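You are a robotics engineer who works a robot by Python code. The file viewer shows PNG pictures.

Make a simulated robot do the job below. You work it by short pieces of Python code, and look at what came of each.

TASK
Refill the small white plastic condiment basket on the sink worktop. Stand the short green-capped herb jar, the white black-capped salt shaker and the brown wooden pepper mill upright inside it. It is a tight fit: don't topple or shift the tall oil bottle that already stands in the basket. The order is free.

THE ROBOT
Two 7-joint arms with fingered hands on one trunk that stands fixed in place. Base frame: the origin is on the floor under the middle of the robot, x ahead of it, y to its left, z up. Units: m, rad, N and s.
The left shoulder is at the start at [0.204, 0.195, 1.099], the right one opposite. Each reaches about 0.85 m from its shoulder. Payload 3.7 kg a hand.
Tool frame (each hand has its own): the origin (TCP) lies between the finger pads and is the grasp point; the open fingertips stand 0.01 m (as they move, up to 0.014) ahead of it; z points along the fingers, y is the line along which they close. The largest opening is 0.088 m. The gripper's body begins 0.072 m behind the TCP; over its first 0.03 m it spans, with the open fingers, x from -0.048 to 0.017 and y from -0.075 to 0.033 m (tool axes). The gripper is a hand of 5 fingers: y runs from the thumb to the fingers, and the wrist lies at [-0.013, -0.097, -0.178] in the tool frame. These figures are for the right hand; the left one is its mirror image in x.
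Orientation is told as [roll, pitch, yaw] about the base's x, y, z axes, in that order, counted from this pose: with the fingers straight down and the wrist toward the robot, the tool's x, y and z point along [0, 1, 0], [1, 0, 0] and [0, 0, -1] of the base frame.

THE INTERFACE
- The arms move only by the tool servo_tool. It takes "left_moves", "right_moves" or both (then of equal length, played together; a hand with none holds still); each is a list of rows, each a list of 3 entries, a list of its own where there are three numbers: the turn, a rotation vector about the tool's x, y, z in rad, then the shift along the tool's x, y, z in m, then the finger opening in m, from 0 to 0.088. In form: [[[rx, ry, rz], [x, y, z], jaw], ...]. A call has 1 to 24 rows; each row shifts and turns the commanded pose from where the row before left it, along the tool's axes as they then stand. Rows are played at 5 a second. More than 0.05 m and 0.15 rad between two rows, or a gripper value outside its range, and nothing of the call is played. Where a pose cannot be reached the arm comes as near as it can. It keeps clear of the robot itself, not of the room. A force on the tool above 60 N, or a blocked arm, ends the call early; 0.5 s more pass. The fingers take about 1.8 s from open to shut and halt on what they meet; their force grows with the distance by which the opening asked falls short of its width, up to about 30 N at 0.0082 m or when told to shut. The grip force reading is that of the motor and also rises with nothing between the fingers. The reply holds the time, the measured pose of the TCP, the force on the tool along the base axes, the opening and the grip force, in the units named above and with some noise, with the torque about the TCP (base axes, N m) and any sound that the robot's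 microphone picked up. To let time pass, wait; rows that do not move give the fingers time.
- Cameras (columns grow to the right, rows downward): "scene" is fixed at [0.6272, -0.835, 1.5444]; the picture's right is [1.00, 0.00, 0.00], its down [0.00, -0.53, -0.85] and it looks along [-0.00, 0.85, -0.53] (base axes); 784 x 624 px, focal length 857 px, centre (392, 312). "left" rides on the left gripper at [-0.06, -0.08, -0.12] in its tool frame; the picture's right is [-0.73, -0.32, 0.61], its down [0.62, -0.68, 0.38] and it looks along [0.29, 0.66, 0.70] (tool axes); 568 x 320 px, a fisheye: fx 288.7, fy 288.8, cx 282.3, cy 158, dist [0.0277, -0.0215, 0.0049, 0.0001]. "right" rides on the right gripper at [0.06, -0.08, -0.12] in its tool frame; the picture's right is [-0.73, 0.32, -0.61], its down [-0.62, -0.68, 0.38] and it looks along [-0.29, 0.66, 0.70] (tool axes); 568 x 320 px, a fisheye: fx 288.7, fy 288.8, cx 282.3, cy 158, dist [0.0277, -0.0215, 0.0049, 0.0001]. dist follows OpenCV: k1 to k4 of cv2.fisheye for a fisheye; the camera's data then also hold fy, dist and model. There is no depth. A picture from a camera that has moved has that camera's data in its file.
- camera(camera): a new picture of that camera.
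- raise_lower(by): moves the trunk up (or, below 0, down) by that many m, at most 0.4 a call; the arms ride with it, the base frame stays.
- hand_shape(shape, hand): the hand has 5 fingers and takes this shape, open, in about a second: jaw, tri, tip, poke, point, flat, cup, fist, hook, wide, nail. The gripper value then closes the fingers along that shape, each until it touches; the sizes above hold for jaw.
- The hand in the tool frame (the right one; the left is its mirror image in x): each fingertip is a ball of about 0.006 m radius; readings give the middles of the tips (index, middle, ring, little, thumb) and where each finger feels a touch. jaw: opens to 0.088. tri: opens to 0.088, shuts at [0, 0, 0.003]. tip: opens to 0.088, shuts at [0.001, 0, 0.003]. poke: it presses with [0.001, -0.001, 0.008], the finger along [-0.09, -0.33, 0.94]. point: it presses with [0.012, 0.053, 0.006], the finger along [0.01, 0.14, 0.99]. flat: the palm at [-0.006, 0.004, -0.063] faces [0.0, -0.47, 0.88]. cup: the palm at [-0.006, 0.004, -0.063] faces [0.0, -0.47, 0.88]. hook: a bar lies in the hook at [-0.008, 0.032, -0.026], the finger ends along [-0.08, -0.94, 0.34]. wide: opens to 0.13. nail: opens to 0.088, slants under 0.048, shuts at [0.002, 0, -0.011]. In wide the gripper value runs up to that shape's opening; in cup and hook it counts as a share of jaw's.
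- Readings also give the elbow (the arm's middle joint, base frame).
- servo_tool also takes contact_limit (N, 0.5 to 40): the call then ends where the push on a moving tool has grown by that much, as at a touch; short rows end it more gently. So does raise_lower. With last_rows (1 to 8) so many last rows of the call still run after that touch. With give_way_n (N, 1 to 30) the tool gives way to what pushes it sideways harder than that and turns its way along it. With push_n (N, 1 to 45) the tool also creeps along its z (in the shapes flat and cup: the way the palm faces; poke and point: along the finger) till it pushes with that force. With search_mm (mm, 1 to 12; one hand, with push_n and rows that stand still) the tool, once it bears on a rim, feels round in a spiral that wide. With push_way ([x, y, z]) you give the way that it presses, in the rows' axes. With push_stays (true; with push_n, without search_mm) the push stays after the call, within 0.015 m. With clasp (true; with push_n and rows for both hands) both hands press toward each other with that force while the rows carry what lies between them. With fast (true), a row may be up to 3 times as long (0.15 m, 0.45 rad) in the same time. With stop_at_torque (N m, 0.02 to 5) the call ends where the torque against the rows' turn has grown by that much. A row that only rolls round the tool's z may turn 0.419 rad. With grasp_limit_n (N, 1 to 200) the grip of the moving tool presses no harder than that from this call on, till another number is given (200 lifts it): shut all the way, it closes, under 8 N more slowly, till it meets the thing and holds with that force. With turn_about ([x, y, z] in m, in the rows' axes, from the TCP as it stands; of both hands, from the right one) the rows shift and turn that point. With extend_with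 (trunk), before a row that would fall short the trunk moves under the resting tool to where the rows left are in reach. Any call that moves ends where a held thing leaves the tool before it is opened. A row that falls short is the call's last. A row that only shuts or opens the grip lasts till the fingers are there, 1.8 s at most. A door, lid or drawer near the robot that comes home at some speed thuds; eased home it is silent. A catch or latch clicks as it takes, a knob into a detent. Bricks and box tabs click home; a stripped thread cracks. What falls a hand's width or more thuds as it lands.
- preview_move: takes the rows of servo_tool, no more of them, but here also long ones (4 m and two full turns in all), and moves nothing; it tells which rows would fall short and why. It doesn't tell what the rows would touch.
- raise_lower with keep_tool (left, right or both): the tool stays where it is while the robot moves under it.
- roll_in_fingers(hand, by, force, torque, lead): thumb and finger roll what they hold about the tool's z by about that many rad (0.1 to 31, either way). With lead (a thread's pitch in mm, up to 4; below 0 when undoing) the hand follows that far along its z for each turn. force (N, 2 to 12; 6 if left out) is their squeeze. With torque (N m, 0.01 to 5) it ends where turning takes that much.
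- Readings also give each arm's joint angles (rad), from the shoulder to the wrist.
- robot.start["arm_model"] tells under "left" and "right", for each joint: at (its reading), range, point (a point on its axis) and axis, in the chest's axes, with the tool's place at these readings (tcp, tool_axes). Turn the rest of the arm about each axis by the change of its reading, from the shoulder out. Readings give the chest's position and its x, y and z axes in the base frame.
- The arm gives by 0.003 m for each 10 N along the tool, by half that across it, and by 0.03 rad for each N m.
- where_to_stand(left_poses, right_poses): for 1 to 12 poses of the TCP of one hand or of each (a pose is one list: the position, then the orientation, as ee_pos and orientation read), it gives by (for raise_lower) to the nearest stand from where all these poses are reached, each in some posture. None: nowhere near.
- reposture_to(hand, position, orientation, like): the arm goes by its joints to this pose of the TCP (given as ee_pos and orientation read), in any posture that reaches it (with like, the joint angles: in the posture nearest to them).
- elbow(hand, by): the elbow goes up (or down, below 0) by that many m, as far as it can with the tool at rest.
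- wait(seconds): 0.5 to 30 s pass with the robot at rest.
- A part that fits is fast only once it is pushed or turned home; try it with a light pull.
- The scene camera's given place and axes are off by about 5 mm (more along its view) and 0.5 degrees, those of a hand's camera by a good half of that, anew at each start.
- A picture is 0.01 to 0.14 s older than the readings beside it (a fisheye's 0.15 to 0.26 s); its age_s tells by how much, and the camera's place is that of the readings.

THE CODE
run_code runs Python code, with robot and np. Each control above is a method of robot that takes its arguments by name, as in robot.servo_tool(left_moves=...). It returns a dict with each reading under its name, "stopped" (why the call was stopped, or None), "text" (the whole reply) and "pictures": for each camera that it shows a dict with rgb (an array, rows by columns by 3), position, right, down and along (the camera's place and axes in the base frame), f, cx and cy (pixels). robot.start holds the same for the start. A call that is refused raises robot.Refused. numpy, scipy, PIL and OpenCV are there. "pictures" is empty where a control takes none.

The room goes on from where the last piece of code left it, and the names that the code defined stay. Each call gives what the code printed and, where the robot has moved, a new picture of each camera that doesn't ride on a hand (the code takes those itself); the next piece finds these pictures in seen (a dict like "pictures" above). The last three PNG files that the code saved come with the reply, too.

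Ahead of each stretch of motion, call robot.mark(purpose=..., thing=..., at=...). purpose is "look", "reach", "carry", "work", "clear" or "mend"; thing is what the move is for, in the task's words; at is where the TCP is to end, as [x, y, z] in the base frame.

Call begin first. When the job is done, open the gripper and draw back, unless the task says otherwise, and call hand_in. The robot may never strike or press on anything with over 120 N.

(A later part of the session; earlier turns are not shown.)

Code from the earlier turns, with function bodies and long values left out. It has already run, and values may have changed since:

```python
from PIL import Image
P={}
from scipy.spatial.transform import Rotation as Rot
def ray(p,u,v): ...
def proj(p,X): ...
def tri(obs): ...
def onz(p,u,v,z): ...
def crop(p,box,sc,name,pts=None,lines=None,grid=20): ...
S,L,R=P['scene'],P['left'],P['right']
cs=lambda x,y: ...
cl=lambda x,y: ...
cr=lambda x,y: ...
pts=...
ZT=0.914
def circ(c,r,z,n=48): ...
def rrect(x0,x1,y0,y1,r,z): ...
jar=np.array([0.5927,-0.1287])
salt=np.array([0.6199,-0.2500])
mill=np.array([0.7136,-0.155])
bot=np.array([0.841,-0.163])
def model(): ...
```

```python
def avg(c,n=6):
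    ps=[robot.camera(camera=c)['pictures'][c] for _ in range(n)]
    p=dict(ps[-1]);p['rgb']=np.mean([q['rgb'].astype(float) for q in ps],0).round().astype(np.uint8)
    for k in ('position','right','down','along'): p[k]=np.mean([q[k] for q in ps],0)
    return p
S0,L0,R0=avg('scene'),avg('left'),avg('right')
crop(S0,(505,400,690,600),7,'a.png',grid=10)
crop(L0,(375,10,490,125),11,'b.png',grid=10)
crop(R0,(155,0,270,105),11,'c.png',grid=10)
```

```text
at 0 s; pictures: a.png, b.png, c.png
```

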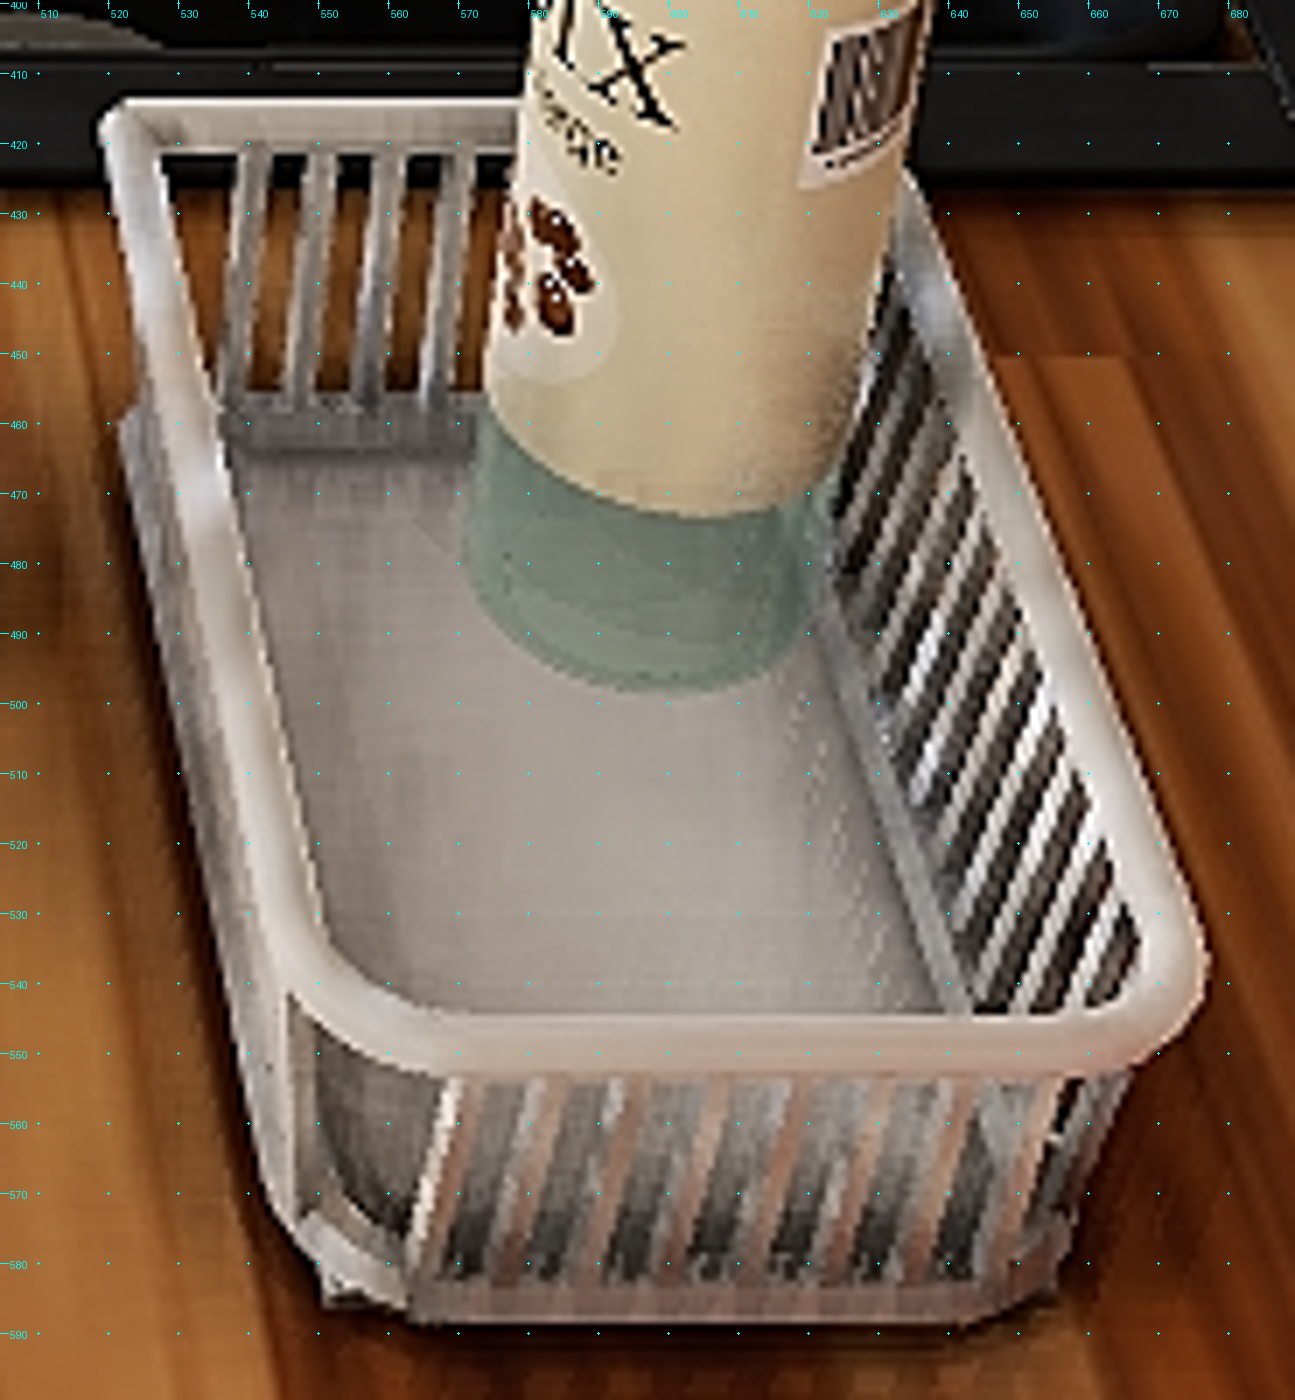

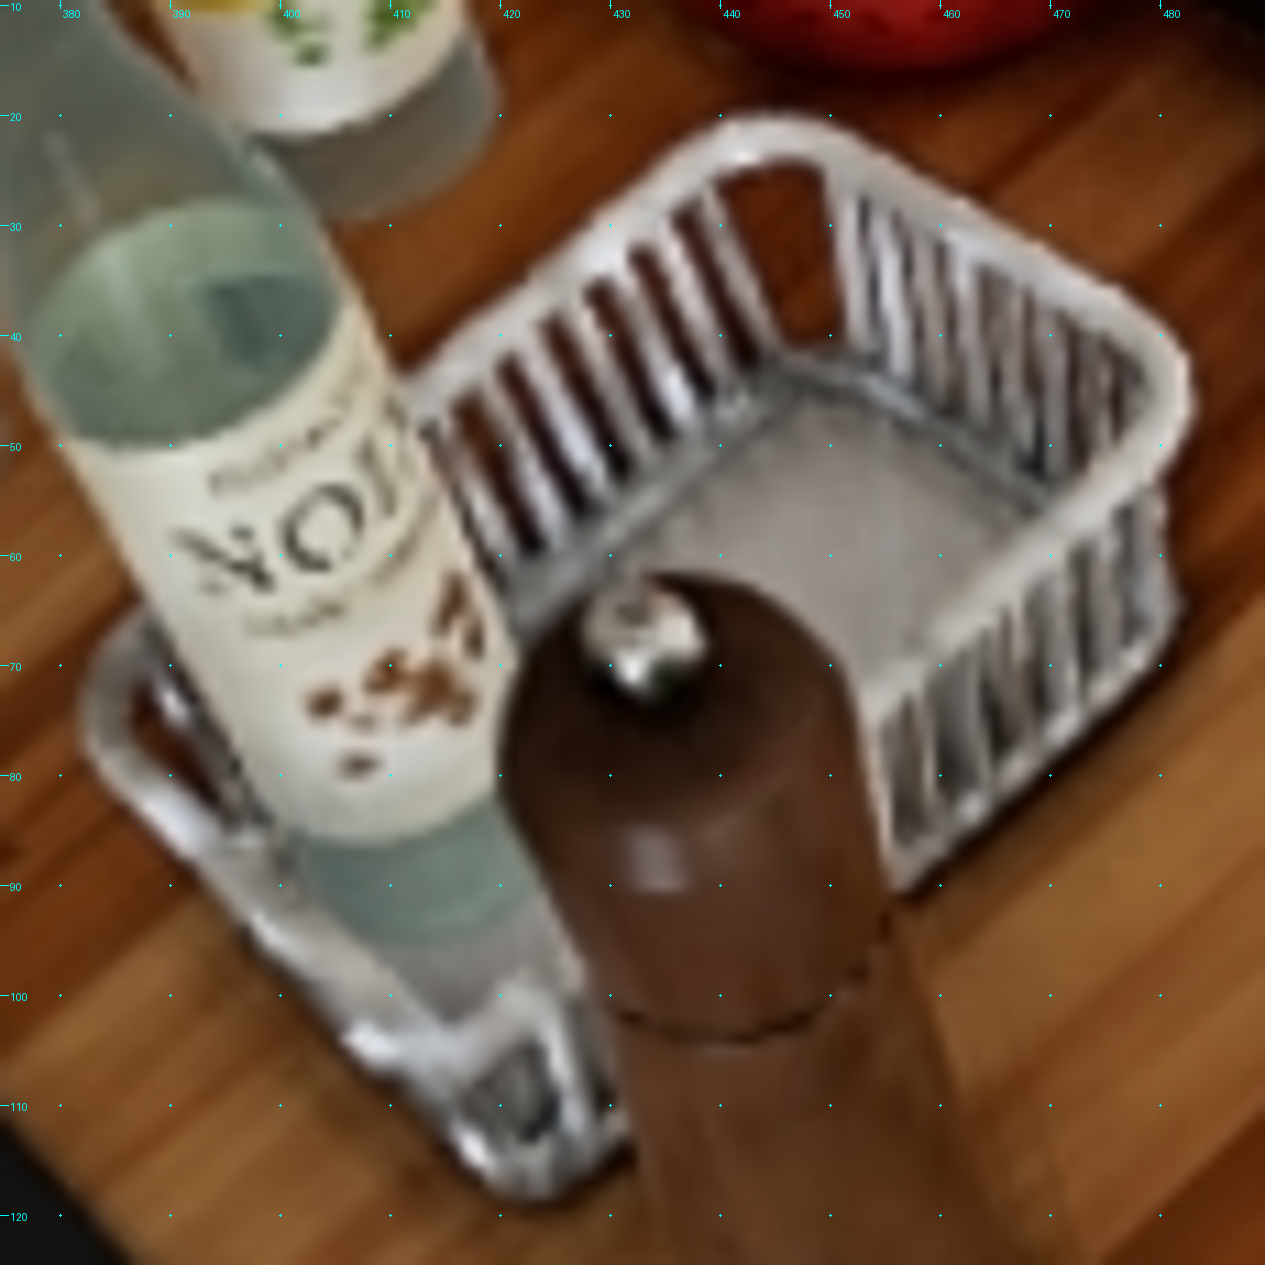

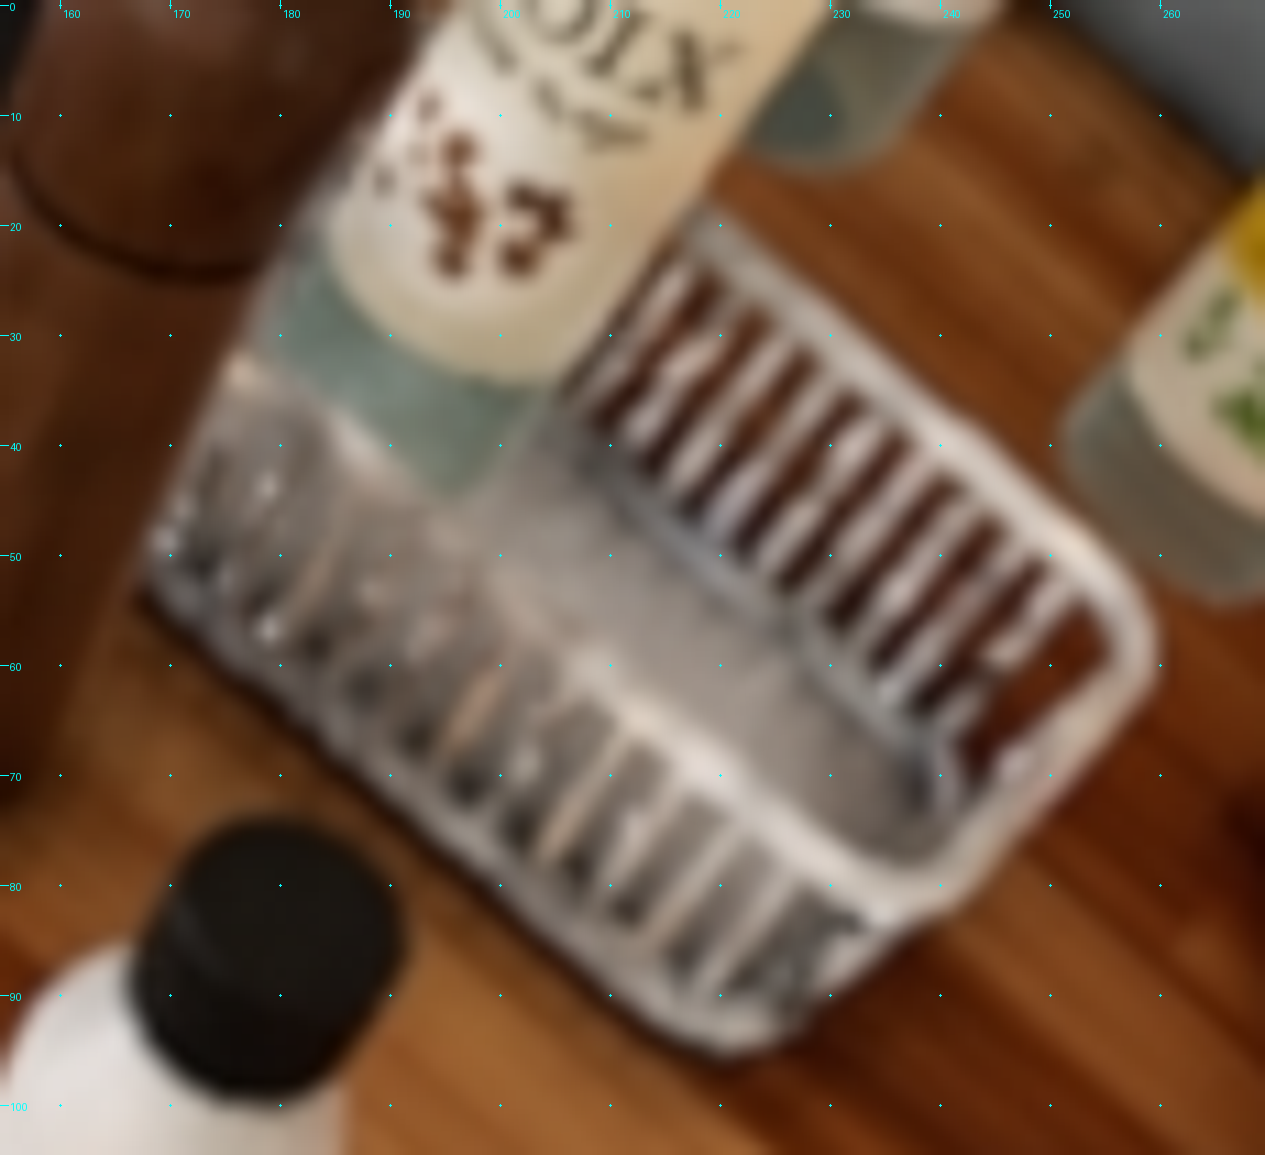

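```python
# small bias of scene camera relative to hand cams: model projects ~(+1.1,-0.9)px off
Sb=dict(S0);Sb['cx']=S0['cx']-1.1;Sb['cy']=S0['cy']+0.9
for z in (0.915,0.917,0.919):
    print(z)
    print(' +x edge',onz(Sb,622,494,z),onz(Sb,638,544,z),onz(L0,433,56.5,z),onz(L0,444,47.5,z),onz(R0,207,43,z),onz(R0,235,68.5,z))
    print(' +y edge',onz(Sb,555,465,z),' -y edge',onz(L0,457,49.5,z),onz(L0,467,55.5,z))
    print(' outer',onz(Sb,600,588.3,z),onz(Sb,522.5,470,z),onz(Sb,542,570,z),onz(L0,468,81,z),onz(R0,190,74,z))
    print(' bottle',onz(Sb,571,480,z),onz(Sb,599,498.5,z),onz(Sb,621,483,z),onz(L0,412,95,z))
print('rim inner', onz(Sb,600,544.5,.973),onz(Sb,550,530,.971),onz(Sb,528,426,.971),onz(Sb,663,520,.971),onz(Sb,635,446,.971))
print('rim outer', onz(Sb,600,553,.969),onz(Sb,543,530,.971),onz(Sb,520,426,.971),onz(Sb,671,520,.971),onz(Sb,643,446,.971))
print('cap',onz(Sb,630.5,271.5,1.17),onz(Sb,630.5,271.5,1.172))
for k,o in {'vin':[(Sb,757,467),(L0,362,53)],'huile':[(L0,409,21),(R0,261,44)],'red':[(L0,455,16),(R0,272,80)]}.items():
    print(k,[onz(*q,ZT) for q in o])
```

```text
0.915
 +x edge [ 0.8656 -0.1788  0.915 ] [ 0.8655 -0.2473  0.915 ] [ 0.8693 -0.2435  0.915 ] [ 0.868  -0.2769  0.915 ] [ 0.8659 -0.1979  0.915 ] [ 0.863 -0.28   0.915]
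 +y edge [ 0.8032 -0.1346  0.915 ]  -y edge [ 0.8413 -0.2909  0.915 ] [ 0.8133 -0.2926  0.915 ]
 outer [ 0.8177 -0.301   0.915 ] [ 0.767  -0.1426  0.915 ] [ 0.7677 -0.2797  0.915 ] [ 0.7679 -0.2471  0.915 ] [ 0.7646 -0.2248  0.915 ]
 bottle [ 0.8163 -0.1579  0.915 ] [ 0.8404 -0.1854  0.915 ] [ 0.8682 -0.1624  0.915 ] [ 0.8299 -0.1472  0.915 ]
0.917
 +x edge [ 0.8648 -0.1809  0.917 ] [ 0.8648 -0.2491  0.917 ] [ 0.8677 -0.2426  0.917 ] [ 0.8664 -0.2759  0.917 ] [ 0.8634 -0.1984  0.917 ] [ 0.8606 -0.2801  0.917 ]
 +y edge [ 0.8026 -0.1368  0.917 ]  -y edge [ 0.8398 -0.2898  0.917 ] [ 0.8119 -0.2915  0.917 ]
 outer [ 0.8171 -0.3027  0.917 ] [ 0.7666 -0.1448  0.917 ] [ 0.7673 -0.2814  0.917 ] [ 0.7667 -0.2462  0.917 ] [ 0.7627 -0.2252  0.917 ]
 bottle [ 0.8157 -0.1601  0.917 ] [ 0.8397 -0.1874  0.917 ] [ 0.8674 -0.1645  0.917 ] [ 0.8285 -0.1467  0.917 ]
0.919
 +x edge [ 0.864  -0.1829  0.919 ] [ 0.864 -0.251  0.919] [ 0.8661 -0.2418  0.919 ] [ 0.8648 -0.2749  0.919 ] [ 0.861 -0.199  0.919] [ 0.8581 -0.2802  0.919 ]
 +y edge [ 0.802  -0.1391  0.919 ]  -y edge [ 0.8383 -0.2887  0.919 ] [ 0.8105 -0.2905  0.919 ]
 outer [ 0.8165 -0.3044  0.919 ] [ 0.7661 -0.147   0.919 ] [ 0.7668 -0.2832  0.919 ] [ 0.7655 -0.2453  0.919 ] [ 0.7607 -0.2256  0.919 ]
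 bottle [ 0.8151 -0.1623  0.919 ] [ 0.839  -0.1895  0.919 ] [ 0.8667 -0.1667  0.919 ] [ 0.827  -0.1462  0.919 ]
rim inner [ 0.81   -0.3021  0.973 ] [ 0.7692 -0.2831  0.971 ] [ 0.7689 -0.137   0.971 ] [ 0.8741 -0.2706  0.971 ] [ 0.8731 -0.1684  0.971 ]
rim outer [ 0.8093 -0.3082  0.969 ] [ 0.7629 -0.2831  0.971 ] [ 0.7606 -0.137   0.971 ] [ 0.8814 -0.2706  0.971 ] [ 0.8812 -0.1684  0.971 ]
cap [ 0.8405 -0.1628  1.17  ] [ 0.8394 -0.1664  1.172 ]
vin [array([ 1.0211, -0.1362,  0.914 ]), array([ 1.0241, -0.1452,  0.914 ])]
huile [array([ 1.0018, -0.2879,  0.914 ]), array([ 1.0039, -0.2828,  0.914 ])]
red [array([ 0.9162, -0.366 ,  0.914 ]), array([ 0.9221, -0.3594,  0.914 ])]
at 0 s; pictures: none, as the robot has not moved
```

```python
from scipy.optimize import minimize
bot=np.array([0.841,-0.1625]);rb=.0265
X0,X1,Y0,Y1=.7745,.8660,-.2940,-.135
rs=dict(jar=.0215,salt=.0215,mill=.028)
def gaps(v):
    c=v[:6].reshape(3,2);r=list(rs.values());g=[]
    for i in range(3):
        g+=[c[i,0]-r[i]-X0,X1-c[i,0]-r[i],c[i,1]-r[i]-Y0,Y1-c[i,1]-r[i],(np.linalg.norm(c[i]-bot)-r[i]-rb)/1.5]
        for j in range(i): g.append(np.linalg.norm(c[i]-c[j])-r[i]-r[j])
    return np.array(g)
rng=np.random.default_rng(0);sol={}
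for t in range(200):
    v=np.r_[np.c_[rng.uniform(X0,X1,3),rng.uniform(Y0,Y1,3)].ravel(),0]
    o=minimize(lambda v:-v[6],v,constraints=dict(type='ineq',fun=lambda v:gaps(v)-v[6]),method='SLSQP')
    if o.success and o.x[6]>0: sol[round(o.x[6],4)]=o.x[:6]
for k in sorted(sol)[::-1]: print(k,sol[k])
crop(S0,(325,325,515,575),5,'a.png',grid=10)
Image.fromarray(S0['rgb']).crop((0,130,300,460)).resize((1200,1320),Image.BICUBIC).save('b.png')
```

```text
0.0039 [ 0.8406 -0.2209  0.7999 -0.1974  0.8064 -0.2621]
0.0033 [ 0.8412 -0.2495  0.7993 -0.2692  0.8058 -0.2104]
0.0029 [ 0.7989 -0.1937  0.7989 -0.2696  0.8351 -0.2316]
0.0023 [ 0.8422 -0.2702  0.7983 -0.2594  0.8314 -0.2196]
0.0022 [ 0.7982 -0.223   0.8423 -0.2137  0.8298 -0.2638]
0.0018 [ 0.8357 -0.2129  0.7978 -0.189   0.8362 -0.2642]
0.0015 [ 0.7975 -0.1876  0.843  -0.271   0.804  -0.2382]
0.0008 [ 0.8437 -0.2717  0.8437 -0.2116  0.8033 -0.2417]
0.0002 [ 0.8443 -0.2723  0.8443 -0.2291  0.8027 -0.2018]
at 0 s; pictures: a.png, b.png
```

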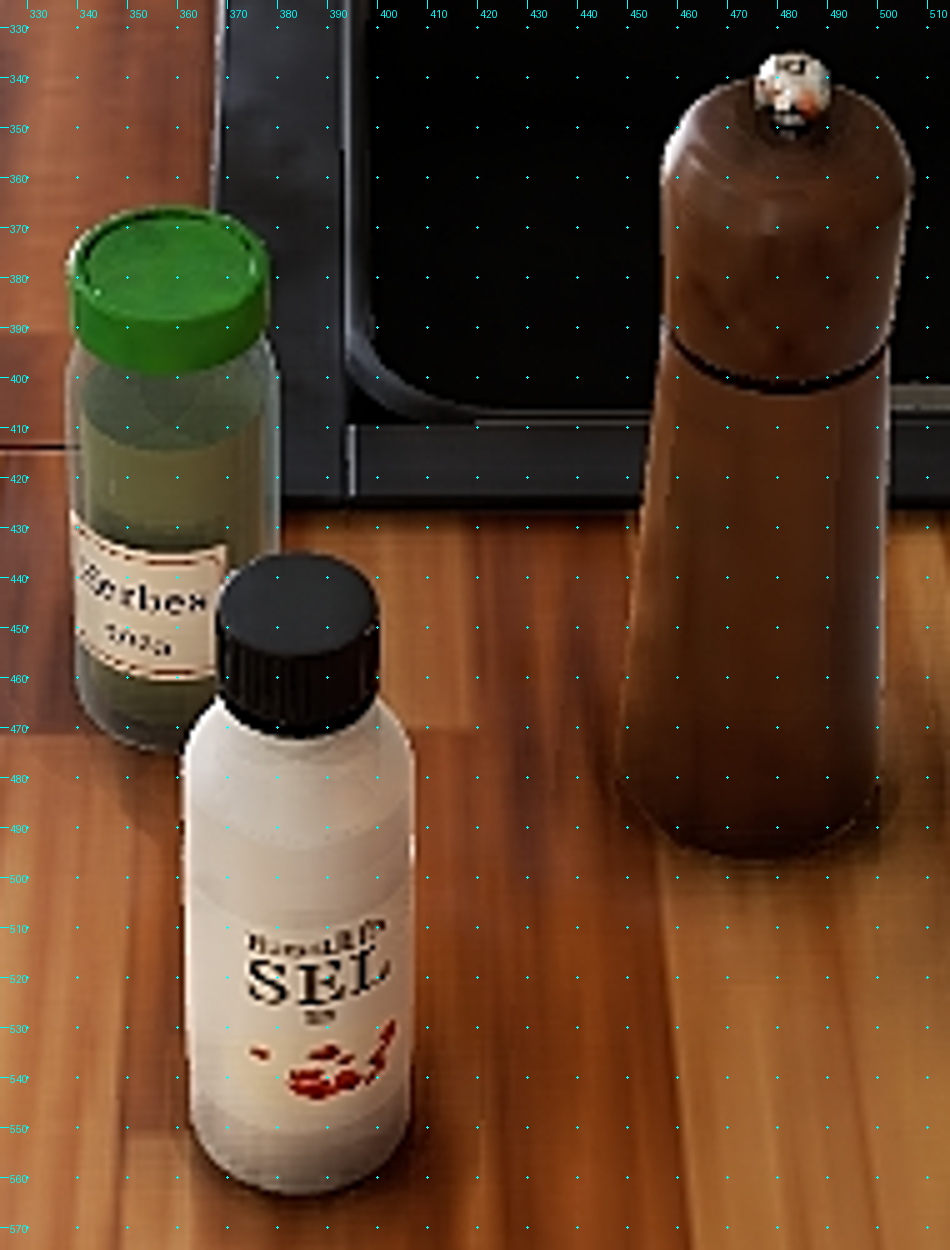

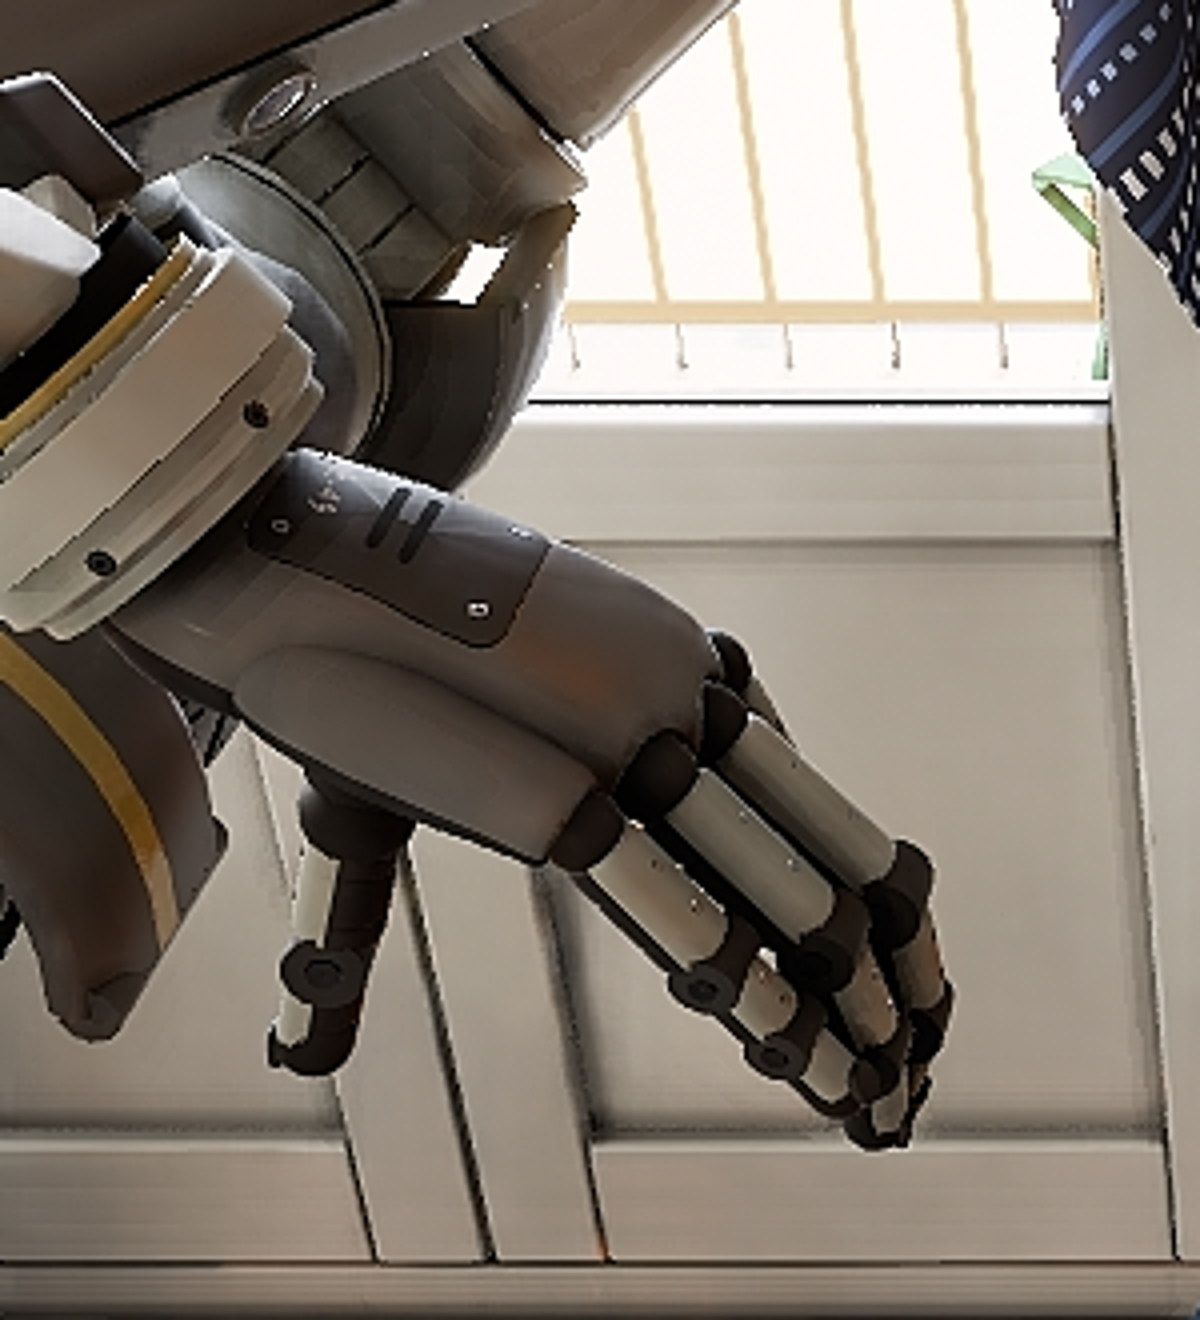

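```python
from scipy.interpolate import CubicSpline, PchipInterpolator
from scipy.spatial.transform import Slerp
RB=np.array([[0,1,0],[1,0,0],[0,0,-1.]]).T
def RM(rpy): return Rot.from_euler('xyz',rpy).as_matrix()@RB
st={'r':robot.start}
def pose(h='right'):
    r=st['r'];return np.array(r[h+'_ee_pos']),np.array(r[h+'_orientation'])
def mkrows(p0,o0,ps,os_,js):
    rows=[];p=np.array(p0);Rm=RM(o0)
    for q,o,j in zip(ps,os_,js):
        Rn=RM(o)
        rows.append([Rot.from_matrix(Rm.T@Rn).as_rotvec().tolist(),(Rm.T@(np.array(q)-p)).tolist(),float(j)])
        p=np.array(q);Rm=Rn
    return rows
def path(wps,o1,j0,j1,n,p0=None,o0=None,ease=True,owin=(0,1)):
    if p0 is None: p0,o0=pose()
    W=np.array([p0]+list(wps),float)
    s=np.r_[0,np.cumsum(np.linalg.norm(np.diff(W,axis=0),axis=1))];s/=s[-1]
    f=PchipInterpolator(s,W)
    t=np.arange(1,n+1)/n
    u=0.75*(0.5-0.5*np.cos(np.pi*t))+0.25*t if ease else t
    ps=f(u);w=np.clip((u-owin[0])/(owin[1]-owin[0]),0,1)
    os_=[np.array(o0)+(np.array(o1)-np.array(o0))*a for a in w]
    js=[j0+(j1-j0)*a for a in np.clip(u*1.3,0,1)]
    return mkrows(p0,o0,ps,os_,js),ps
def show(r,keys=('time','stopped','right_ee_pos','right_orientation','right_ft_force','right_ft_torque','right_grip_width','right_finger_force','right_fingertips','right_joint angles','right_elbow')):
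    st['r']=r
    print(r['text'] if len(r['text'])<400 else '\n'.join(l for l in r['text'].split('\n') if not l.startswith('left_') and not l.startswith('chest ax')))
p0,o0=pose()
for yaw in (0.2,0.5):
    ps=[[.593,-.129,1.075],[.593,-.129,1.02],[.61,-.15,1.17],[.72,-.25,1.17],[.80,-.27,1.10],[.80,-.27,1.025],[.80,-.27,1.10],[.62,-.25,1.10],[.62,-.25,1.035],[.62,-.25,1.17],[.841,-.25,1.17],[.841,-.25,1.04],[.841,-.25,1.12],[.714,-.155,1.13],[.714,-.155,1.06],[.714,-.155,1.21],[.806,-.21,1.21],[.806,-.21,1.06]]
    ys=[yaw]*4+[.2]*3+[.2]*3+[-.25]*3+[0,0,0,-.25,-.25]
    rows=mkrows(p0,o0,ps,[[0,0,y] for y in ys],[.07]*len(ps))
    print(yaw,robot.preview_move(right_moves=rows)['text'])
```

```text
0.2 right hand would fall short: row 11, 17 (row 11: joint 2 at its end (1 is at the shoulder); short by 0.015 m and 0.035 rad; another posture of the arm reaches the last pose; with extend_with the robot looks for a place from which the rows are in reach)
right fingertips at the last pose, as now bent (base frame): [[0.855, -0.219, 1.059], [0.852, -0.232, 1.058], [0.849, -0.246, 1.061], [0.844, -0.258, 1.077], [0.758, -0.199, 1.06]]
0.5 right hand would fall short: row 11, 17 (row 11: joint 2 at its end (1 is at the shoulder); short by 0.015 m and 0.035 rad; another posture of the arm reaches the last pose; with extend_with the robot looks for a place from which the rows are in reach)
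right fingertips at the last pose, as now bent (base frame): [[0.855, -0.218, 1.059], [0.852, -0.232, 1.058], [0.849, -0.246, 1.061], [0.844, -0.258, 1.077], [0.758, -0.199, 1.06]]
at 0 s; pictures: scene
```

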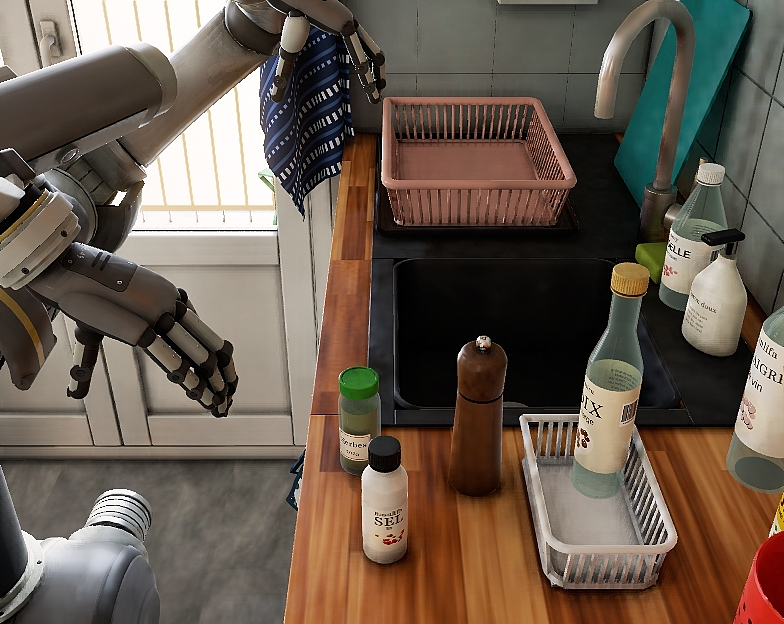

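```python
from scipy.optimize import least_squares
am=robot.start['arm_model']['right']
def chest(r=None):
    r=r or st['r'];return np.array(r['chest position']),np.array(r['chest axes']).T
def fk(q,r=None):
    cp,cR=chest(r);Rm=np.eye(3);t=np.zeros(3);pts=[]
    for i in range(7):
        a=np.array(am['axis'][i]);a/=np.linalg.norm(a);p=np.array(am['point'][i])
        pts.append(cp+cR@(Rm@p+t))
        Ri=Rot.from_rotvec(a*(q[i]-am['at'][i])).as_matrix()
        t=t+Rm@(p-Ri@p);Rm=Rm@Ri
    return cp+cR@(Rm@np.array(am['tcp'])+t),cR@Rm@np.array(am['tool_axes']).T,np.array(pts)
print(fk(am['at']))
lo,hi=np.array(am['range']).T
def ik(p,o,q0,ez=None):
    def res(q):
        x,Rm,pts=fk(q)
        e=list((x-p)*10)+list(Rot.from_matrix(Rm@RM(o).T).as_rotvec())+list(0.003*(q-q0))
        if ez is not None: e.append((pts[3,2]-ez)*1)
        return e
    s=least_squares(res,np.clip(q0,lo+1e-3,hi-1e-3),bounds=(lo,hi));return s.x,np.linalg.norm(s.fun[:6])
for p,y in [([.593,-.129,1.02],.4),([.593,-.129,1.16],.4),([.80,-.27,1.025],.2),([.841,-.25,1.16],-.2),([.841,-.25,1.04],-.25),([.806,-.21,1.21],-.25),([.806,-.21,1.06],-.25)]:
    print(p,y)
    for ez in (1.3,1.2,1.1,1.0):
        q,e=ik(np.array(p),[0,0,y],np.array(am['at']),ez);print('   ',ez,np.round(q,2),round(e,3),np.round(fk(q)[2][3],3))
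```

```text
(array([ 0.4602, -0.3626,  1.1921]), array([[-0.0005,  1.0001, -0.001 ],
       [ 1.    ,  0.0004,  0.0004],
       [ 0.0004, -0.001 , -1.0001]]), array([[ 0.2034, -0.1256,  1.0997],
       [ 0.2034, -0.1956,  1.0997],
       [ 0.1656, -0.2797,  1.1378],
       [ 0.1   , -0.4777,  1.246 ],
       [ 0.1862, -0.46  ,  1.2993],
       [ 0.3635, -0.3753,  1.37  ],
       [ 0.3965, -0.3753,  1.3262]]))
[0.593, -0.129, 1.02] 0.4
    1.3 [ 0.02  2.34  0.71  2.29  1.51 -0.74  1.03] 0.0 [ 0.348 -0.421  1.3  ]
    1.2 [-0.47  2.14  1.29  2.29  1.4  -1.12  0.97] 0.0 [ 0.382 -0.46   1.2  ]
    1.1 [-1.08  2.17  1.99  2.29  1.29 -1.47  0.89] 0.0 [ 0.414 -0.455  1.1  ]
    1.0 [-1.15  2.19  2.08  2.29  1.27 -1.52  0.87] 0.002 [ 0.418 -0.451  1.086]
[0.593, -0.129, 1.16] 0.4
    1.3 [ 0.03  2.29  1.09  2.04  1.9  -1.12  0.72] 0.0 [ 0.333 -0.429  1.3  ]
    1.2 [-0.61  2.25  1.88  2.04  1.63 -1.55  0.8 ] 0.0 [ 0.411 -0.437  1.2  ]
    1.1 [-1.09  2.51  2.52  2.04  1.37 -2.01  0.77] 0.001 [ 0.483 -0.379  1.105]
    1.0 [-1.12  2.51  2.56  2.05  1.36 -2.01  0.76] 0.029 [ 0.484 -0.378  1.096]
[0.8, -0.27, 1.025] 0.2
    1.3 [ 2.89  0.65 -2.57  1.42  2.09 -0.65  0.25] 0.002 [ 0.418 -0.384  1.273]
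    1.2 [ 2.6   0.84 -2.01  1.42  1.66 -0.94  0.38] 0.0 [ 0.425 -0.425  1.2  ]
    1.1 [ 2.07  0.85 -1.18  1.42  1.27 -1.31  0.34] 0.0 [ 0.445 -0.427  1.1  ]
    1.0 [ 1.68  0.53 -0.36  1.42  0.75 -1.71  0.09] 0.0 [ 0.481 -0.354  1.   ]
[0.841, -0.25, 1.16] -0.2
    1.3 [-0.47  2.57  1.29  1.05  1.55 -1.27  0.67] 0.042 [ 0.459 -0.353  1.246]
    1.2 [-0.65  2.57  1.66  1.03  1.3  -1.44  0.63] 0.026 [ 0.478 -0.352  1.21 ]
    1.1 [-0.78  2.57  1.93  1.07  1.1  -1.53  0.61] 0.054 [ 0.487 -0.353  1.179]
    1.0 [-0.85  2.57  2.07  1.11  1.01 -1.56  0.6 ] 0.084 [ 0.491 -0.355  1.162]
[0.841, -0.25, 1.04] -0.25
    1.3 [-0.44  2.57  0.88  1.26  1.63 -0.96  0.92] 0.015 [ 0.457 -0.357  1.245]
    1.2 [ 2.52  0.65 -1.9   1.25  1.4  -1.16  0.9 ] 0.0 [ 0.467 -0.374  1.2  ]
    1.1 [ 2.07  0.62 -1.09  1.25  0.92 -1.52  0.74] 0.0 [ 0.49  -0.368  1.1  ]
    1.0 [ 1.74  0.1  -0.02  1.25 -0.05 -1.8   0.15] 0.001 [ 0.522 -0.229  1.004]
[0.806, -0.21, 1.21] -0.25
    1.3 [-0.44  2.57  1.46  1.17  1.45 -1.44  0.82] 0.075 [ 0.453 -0.352  1.258]
    1.2 [-0.55  2.57  1.67  1.17  1.31 -1.54  0.8 ] 0.075 [ 0.466 -0.352  1.235]
    1.1 [-0.65  2.57  1.84  1.19  1.19 -1.61  0.79] 0.092 [ 0.475 -0.353  1.215]
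    1.0 [-0.71  2.57  1.96  1.22  1.11 -1.64  0.77] 0.115 [ 0.481 -0.354  1.199]
[0.806, -0.21, 1.06] -0.25
    1.3 [-0.35  2.57  0.9   1.43  1.59 -1.04  1.07] 0.009 [ 0.444 -0.357  1.266]
    1.2 [-0.63  2.47  1.37  1.42  1.32 -1.31  1.03] 0.0 [ 0.463 -0.381  1.2  ]
    1.1 [-1.07  2.52  2.09  1.42  0.91 -1.65  0.86] 0.0 [ 0.49  -0.367  1.1  ]
    1.0 [-1.15  2.57  2.23  1.43  0.81 -1.72  0.81] 0.005 [ 0.495 -0.357  1.08 ]
at 0 s; pictures: none, as the robot has not moved
```

```python
qB=np.array([2.5,.9,-1.5,2.1,1.5,-1.3,.9])
for p,y in [([.593,-.129,1.02],.4),([.593,-.129,1.16],.4),([.80,-.27,1.025],.2),([.62,-.25,1.035],.2),([.841,-.25,1.16],-.2),([.841,-.25,1.04],-.25),([.806,-.21,1.21],-.25),([.806,-.21,1.06],-.25)]:
    q,e=ik(np.array(p),[0,0,y],qB,1.18);print(p,y,np.round(q,2),round(e,3),np.round(fk(q)[2][3],3))
q0=np.array(st['r']['right_joint angles'])
for tgt in ([.585,-.14,1.15],[.593,-.129,1.12]):
  for ez in (1.2,1.15):
    q1,e=ik(np.array(tgt),[0,0,.4],qB,ez);print(tgt,q1,e)
    for a in np.linspace(0,1,9):
        x,Rm,pts=fk(q0+(q1-q0)*a);print('  ',np.round(x,3),np.round(Rot.from_matrix(Rm@RB.T).as_euler('xyz'),2),np.round(pts[3],2))
```

```text
[0.593, -0.129, 1.02] 0.4 [ 2.55  1.01 -1.71  2.29  1.38 -1.19  0.96] 0.0 [ 0.388 -0.462  1.18 ]
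[0.593, -0.129, 1.16] 0.4 [ 2.41  0.86 -1.11  2.04  1.58 -1.64  0.81] 0.0 [ 0.427 -0.431  1.18 ]
[0.8, -0.27, 1.025] 0.2 [ 2.5   0.86 -1.85  1.42  1.58 -1.01  0.39] 0.0 [ 0.428 -0.43   1.18 ]
[0.62, -0.25, 1.035] 0.2 [ 2.85  1.24 -2.02  2.17  1.46 -1.16  0.77] 0.0 [ 0.313 -0.501  1.18 ]
[0.841, -0.25, 1.16] -0.2 [ 2.35  0.52 -1.15  0.99  1.06 -1.59  0.56] 0.0 [ 0.495 -0.337  1.18 ]
[0.841, -0.25, 1.04] -0.25 [ 2.43  0.67 -1.74  1.25  1.31 -1.24  0.88] 0.0 [ 0.472 -0.378  1.18 ]
[0.806, -0.21, 1.21] -0.25 [ 2.32  0.41 -0.87  1.07  0.82 -1.85  0.61] 0.0 [ 0.508 -0.307  1.18 ]
[0.806, -0.21, 1.06] -0.25 [ 2.42  0.68 -1.62  1.42  1.24 -1.38  1.01] 0.0 [ 0.468 -0.383  1.18 ]
[0.585, -0.14, 1.15] [ 2.5682  0.9525 -1.3202  2.0865  1.6511 -1.5069  0.7996] 3.6079658412576387e-06
   [ 0.46  -0.363  1.192] [-0.  0. -0.] [ 0.1  -0.48  1.25]
   [ 0.472 -0.37   1.172] [ 0.13 -0.02 -0.  ] [ 0.12 -0.5   1.2 ]
   [ 0.491 -0.362  1.154] [ 0.23 -0.03  0.03] [ 0.15 -0.52  1.16]
   [ 0.514 -0.341  1.141] [ 0.3  -0.03  0.08] [ 0.19 -0.53  1.13]
   [ 0.537 -0.308  1.134] [ 0.32 -0.03  0.15] [ 0.23 -0.53  1.12]
   [ 0.557 -0.268  1.134] [ 0.31 -0.03  0.23] [ 0.28 -0.52  1.12]
   [ 0.572 -0.223  1.137] [ 0.24 -0.02  0.3 ] [ 0.33 -0.5   1.13]
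   [ 0.581 -0.179  1.144] [ 0.14 -0.01  0.36] [ 0.37 -0.48  1.16]
   [ 0.585 -0.14   1.15 ] [ 0.  -0.   0.4] [ 0.4  -0.45  1.2 ]
[0.585, -0.14, 1.15] [ 2.2616  0.8626 -0.9386  2.0865  1.5378 -1.7302  0.8049] 9.20196845523406e-06
   [ 0.46  -0.363  1.192] [-0.  0. -0.] [ 0.1  -0.48  1.25]
   [ 0.472 -0.369  1.172] [ 0.1  -0.01  0.01] [ 0.12 -0.5   1.2 ]
   [ 0.49  -0.362  1.154] [ 0.18 -0.01  0.04] [ 0.16 -0.52  1.16]
   [ 0.511 -0.344  1.14 ] [ 0.23 -0.    0.08] [ 0.2  -0.53  1.13]
   [ 0.534 -0.316  1.131] [0.25 0.   0.15] [ 0.25 -0.53  1.11]
   [ 0.555 -0.279  1.129] [0.24 0.01 0.21] [ 0.3  -0.52  1.1 ]
   [ 0.571 -0.235  1.132] [0.19 0.01 0.28] [ 0.35 -0.5   1.11]
   [ 0.581 -0.188  1.14 ] [0.11 0.01 0.35] [ 0.4  -0.47  1.12]
   [ 0.585 -0.14   1.15 ] [ 0.  -0.   0.4] [ 0.43 -0.43  1.15]
[0.593, -0.129, 1.12] [ 2.5807  0.9496 -1.4323  2.1263  1.6004 -1.4137  0.8387] 1.5787601093293066e-06
   [ 0.46  -0.363  1.192] [-0.  0. -0.] [ 0.1  -0.48  1.25]
   [ 0.474 -0.37   1.169] [ 0.13 -0.02 -0.01] [ 0.12 -0.5   1.2 ]
   [ 0.495 -0.361  1.147] [ 0.24 -0.03  0.02] [ 0.15 -0.52  1.16]
   [ 0.52  -0.337  1.13 ] [ 0.31 -0.03  0.07] [ 0.19 -0.53  1.13]
   [ 0.544 -0.301  1.121] [ 0.33 -0.03  0.14] [ 0.24 -0.53  1.12]
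   [ 0.565 -0.258  1.117] [ 0.31 -0.02  0.22] [ 0.29 -0.52  1.12]
   [ 0.579 -0.211  1.117] [ 0.25 -0.01  0.3 ] [ 0.33 -0.5   1.13]
   [ 0.588 -0.167  1.118] [ 0.14 -0.01  0.36] [ 0.37 -0.48  1.16]
   [ 0.593 -0.129  1.12 ] [ 0.  -0.   0.4] [ 0.4  -0.45  1.2 ]
[0.593, -0.129, 1.12] [ 2.2787  0.8883 -1.0678  2.1263  1.5015 -1.6199  0.8346] 6.680004628520489e-06
   [ 0.46  -0.363  1.192] [-0.  0. -0.] [ 0.1  -0.48  1.25]
   [ 0.474 -0.369  1.169] [ 0.1  -0.01  0.  ] [ 0.12 -0.5   1.2 ]
   [ 0.493 -0.362  1.147] [ 0.18 -0.    0.03] [ 0.15 -0.52  1.16]
   [ 0.516 -0.342  1.129] [0.24 0.   0.07] [ 0.2  -0.53  1.13]
   [ 0.54  -0.311  1.117] [0.26 0.01 0.14] [ 0.24 -0.53  1.11]
   [ 0.562 -0.271  1.112] [0.24 0.01 0.21] [ 0.3  -0.52  1.1 ]
   [ 0.578 -0.226  1.112] [0.2  0.01 0.28] [ 0.35 -0.5   1.11]
   [ 0.589 -0.177  1.115] [0.11 0.01 0.34] [ 0.39 -0.47  1.12]
   [ 0.593 -0.129  1.12 ] [ 0.  -0.   0.4] [ 0.43 -0.44  1.15]
at 0 s; pictures: none, as the robot has not moved
```

```python
robot.mark(purpose='reach',thing='green-capped herb jar',at=[0.593,-0.129,1.022])
r=robot.hand_shape(shape='tri',hand='right');show(r)
r=robot.reposture_to(hand='right',position=[.593,-.129,1.11],orientation=[0,0,.4],like=[2.45,.93,-1.3,2.14,1.55,-1.48,.84]);show(r)
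robot_pics=lambda: [avg(c,3) for c in ('scene','left','right')]
S1,L1,R1=robot_pics()
crop(R1,(0,0,568,320),2.5,'a.png',lines=model(),grid=0)
crop(L1,(284,0,568,250),4,'b.png',lines=model(),grid=0)
```

```text
time: 0.9
right_ee_pos: [0.4609, -0.3609, 1.1912]
right_orientation: [0.0, 0.002, 0.001]
right_ft_force: [-0.2, 0.1, -0.1]
right_ft_torque: [0.0, -0.03, -0.02]
right_grip_width: 0.0865
right_finger_force: 0.2
right_shape: tri
right_fingertips: [[0.0068, 0.0493, 0.0019], [-0.007, 0.0498, 0.0032], [-0.0211, -0.0059, -0.0419], [-0.0313, -0.0074, -0.047], [-0.0003, -0.05, -0.0004]]
right_joint angles: [1.333, 2.14, -0.099, 2.135, 2.087, -1.328, 0.431]
right_elbow: [0.0989, -0.4761, 1.2445]
trunk travel left (down, up): [-0.125, 0.29]
chest position: [0.1864, -0.0006, 1.1102]
time: 4.5
right_ee_pos: [0.5929, -0.1283, 1.1087]
right_orientation: [-0.001, -0.002, 0.402]
right_ft_force: [0.1, 0.7, -0.5]
right_ft_torque: [-0.02, 0.01, -0.01]
right_grip_width: 0.0865
right_finger_force: 0.1
right_shape: tri
right_fingertips: [[0.0068, 0.0493, 0.0019], [-0.007, 0.0498, 0.0032], [-0.0218, -0.0058, -0.047], [-0.0305, -0.0073, -0.0515], [-0.0003, -0.05, -0.0004]]
right_joint angles: [2.375, 0.935, -1.227, 2.149, 1.524, -1.511, 0.845]
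right_elbow: [0.4155, -0.4449, 1.1656]
trunk travel left (down, up): [-0.125, 0.29]
chest position: [0.1866, -0.0011, 1.1109]
at 5 s; pictures: scene, a.png, b.png
```

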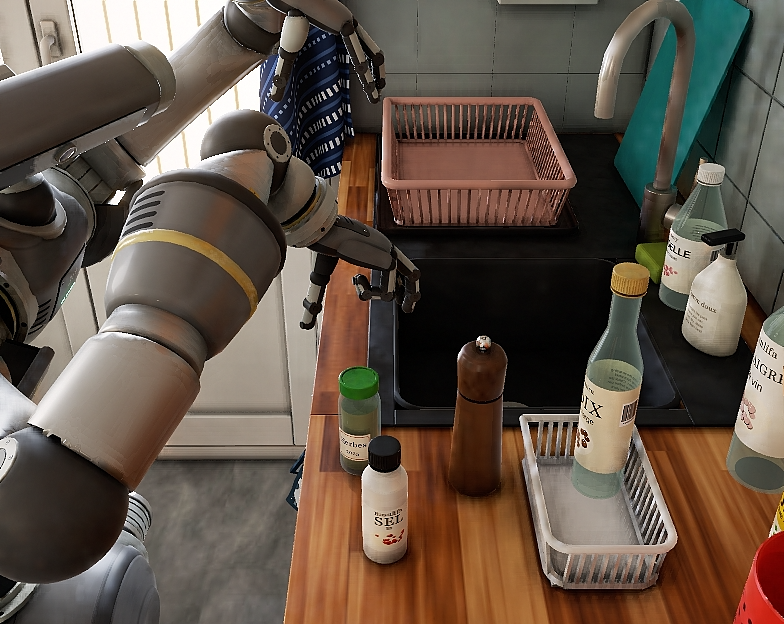

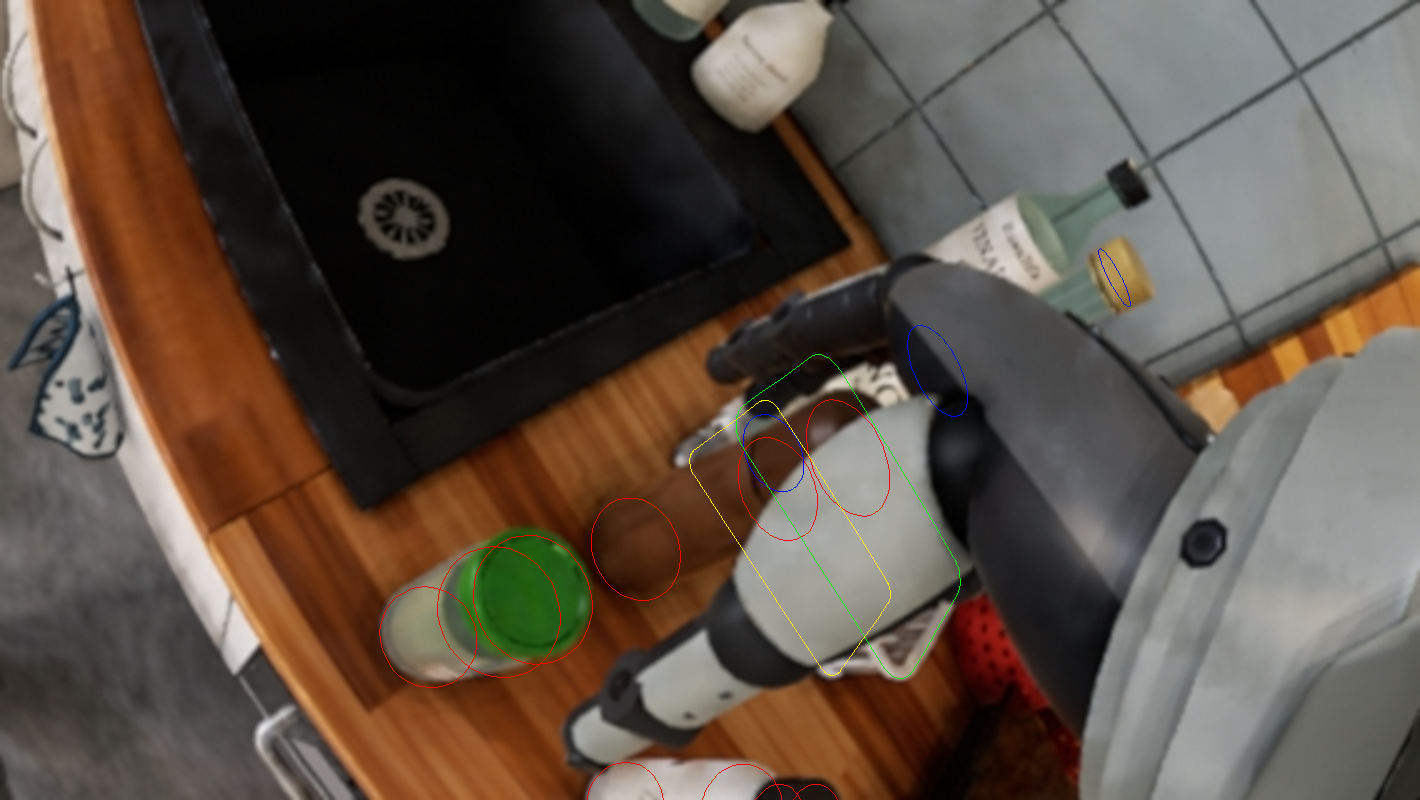

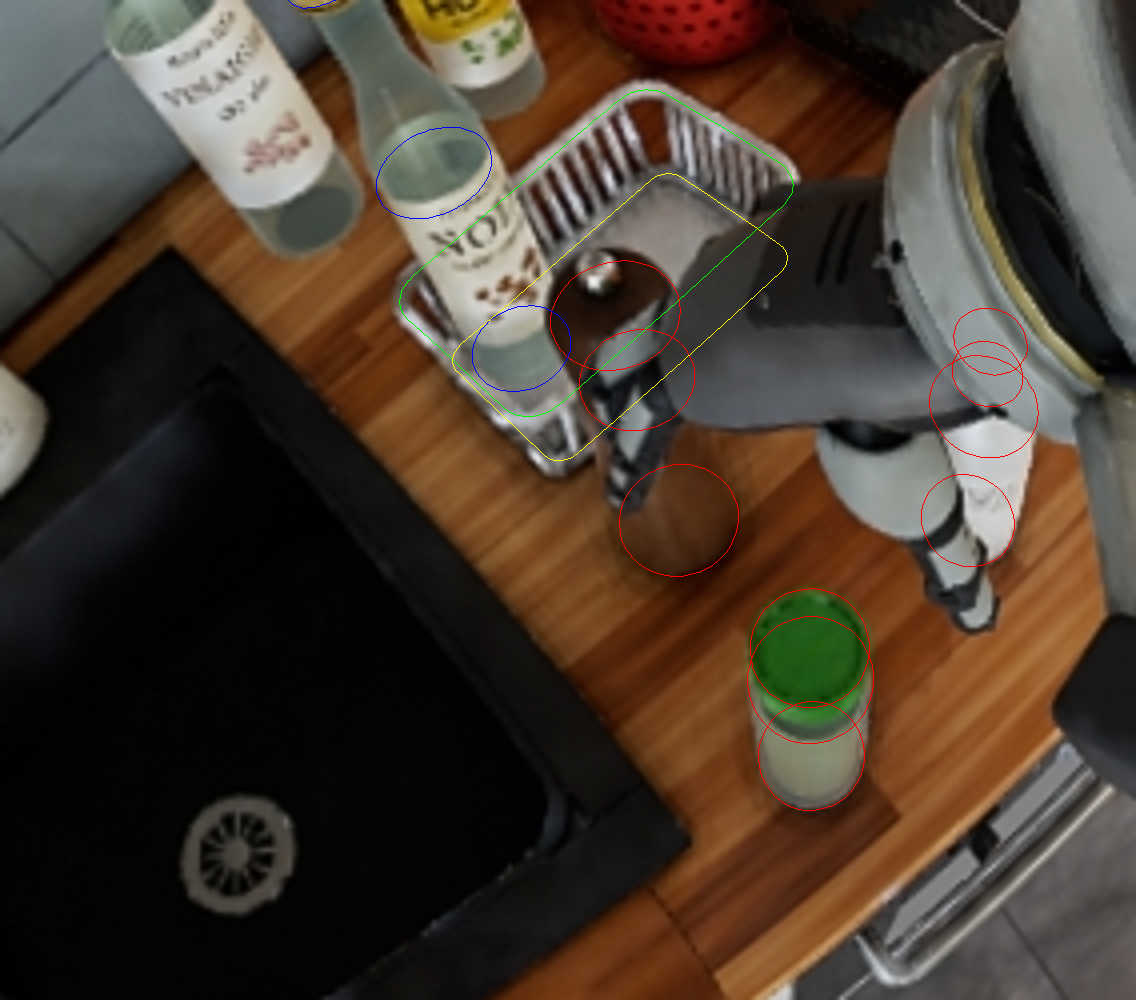

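```python
def tips(r=None):
    r=r or st['r'];return np.array(r['right_ee_pos'])+np.array(r['right_fingertips'])@RM(r['right_orientation']).T
def balls(p,T,rad=.006):
    Ls=[]
    for t in T:
        d=t-p['position'];d/=np.linalg.norm(d);a=np.cross(d,[0,0,1]);a/=np.linalg.norm(a);b=np.cross(d,a)
        th=np.linspace(0,2*np.pi,25)[:,None];Ls.append((t+rad*(a*np.cos(th)+b*np.sin(th)),'lime'))
    return Ls
T=tips();print(T)
crop(S1,(290,220,440,400),7,'a.png',lines=balls(S1,T),grid=0)
crop(L1,(415,80,550,190),9,'b.png',lines=balls(L1,T),grid=0)
crop(R1,(140,110,360,320),5,'c.png',lines=balls(R1,T)+[(circ(jar,.0206,1.028),'red')],grid=0)
```

```text
[[ 0.6356 -0.1028  1.1069]
 [ 0.6415 -0.1153  1.1056]
 [ 0.596  -0.1506  1.1557]
 [ 0.598  -0.1592  1.1602]
 [ 0.547  -0.1481  1.109 ]]
at 5 s; pictures: a.png, b.png, c.png
```

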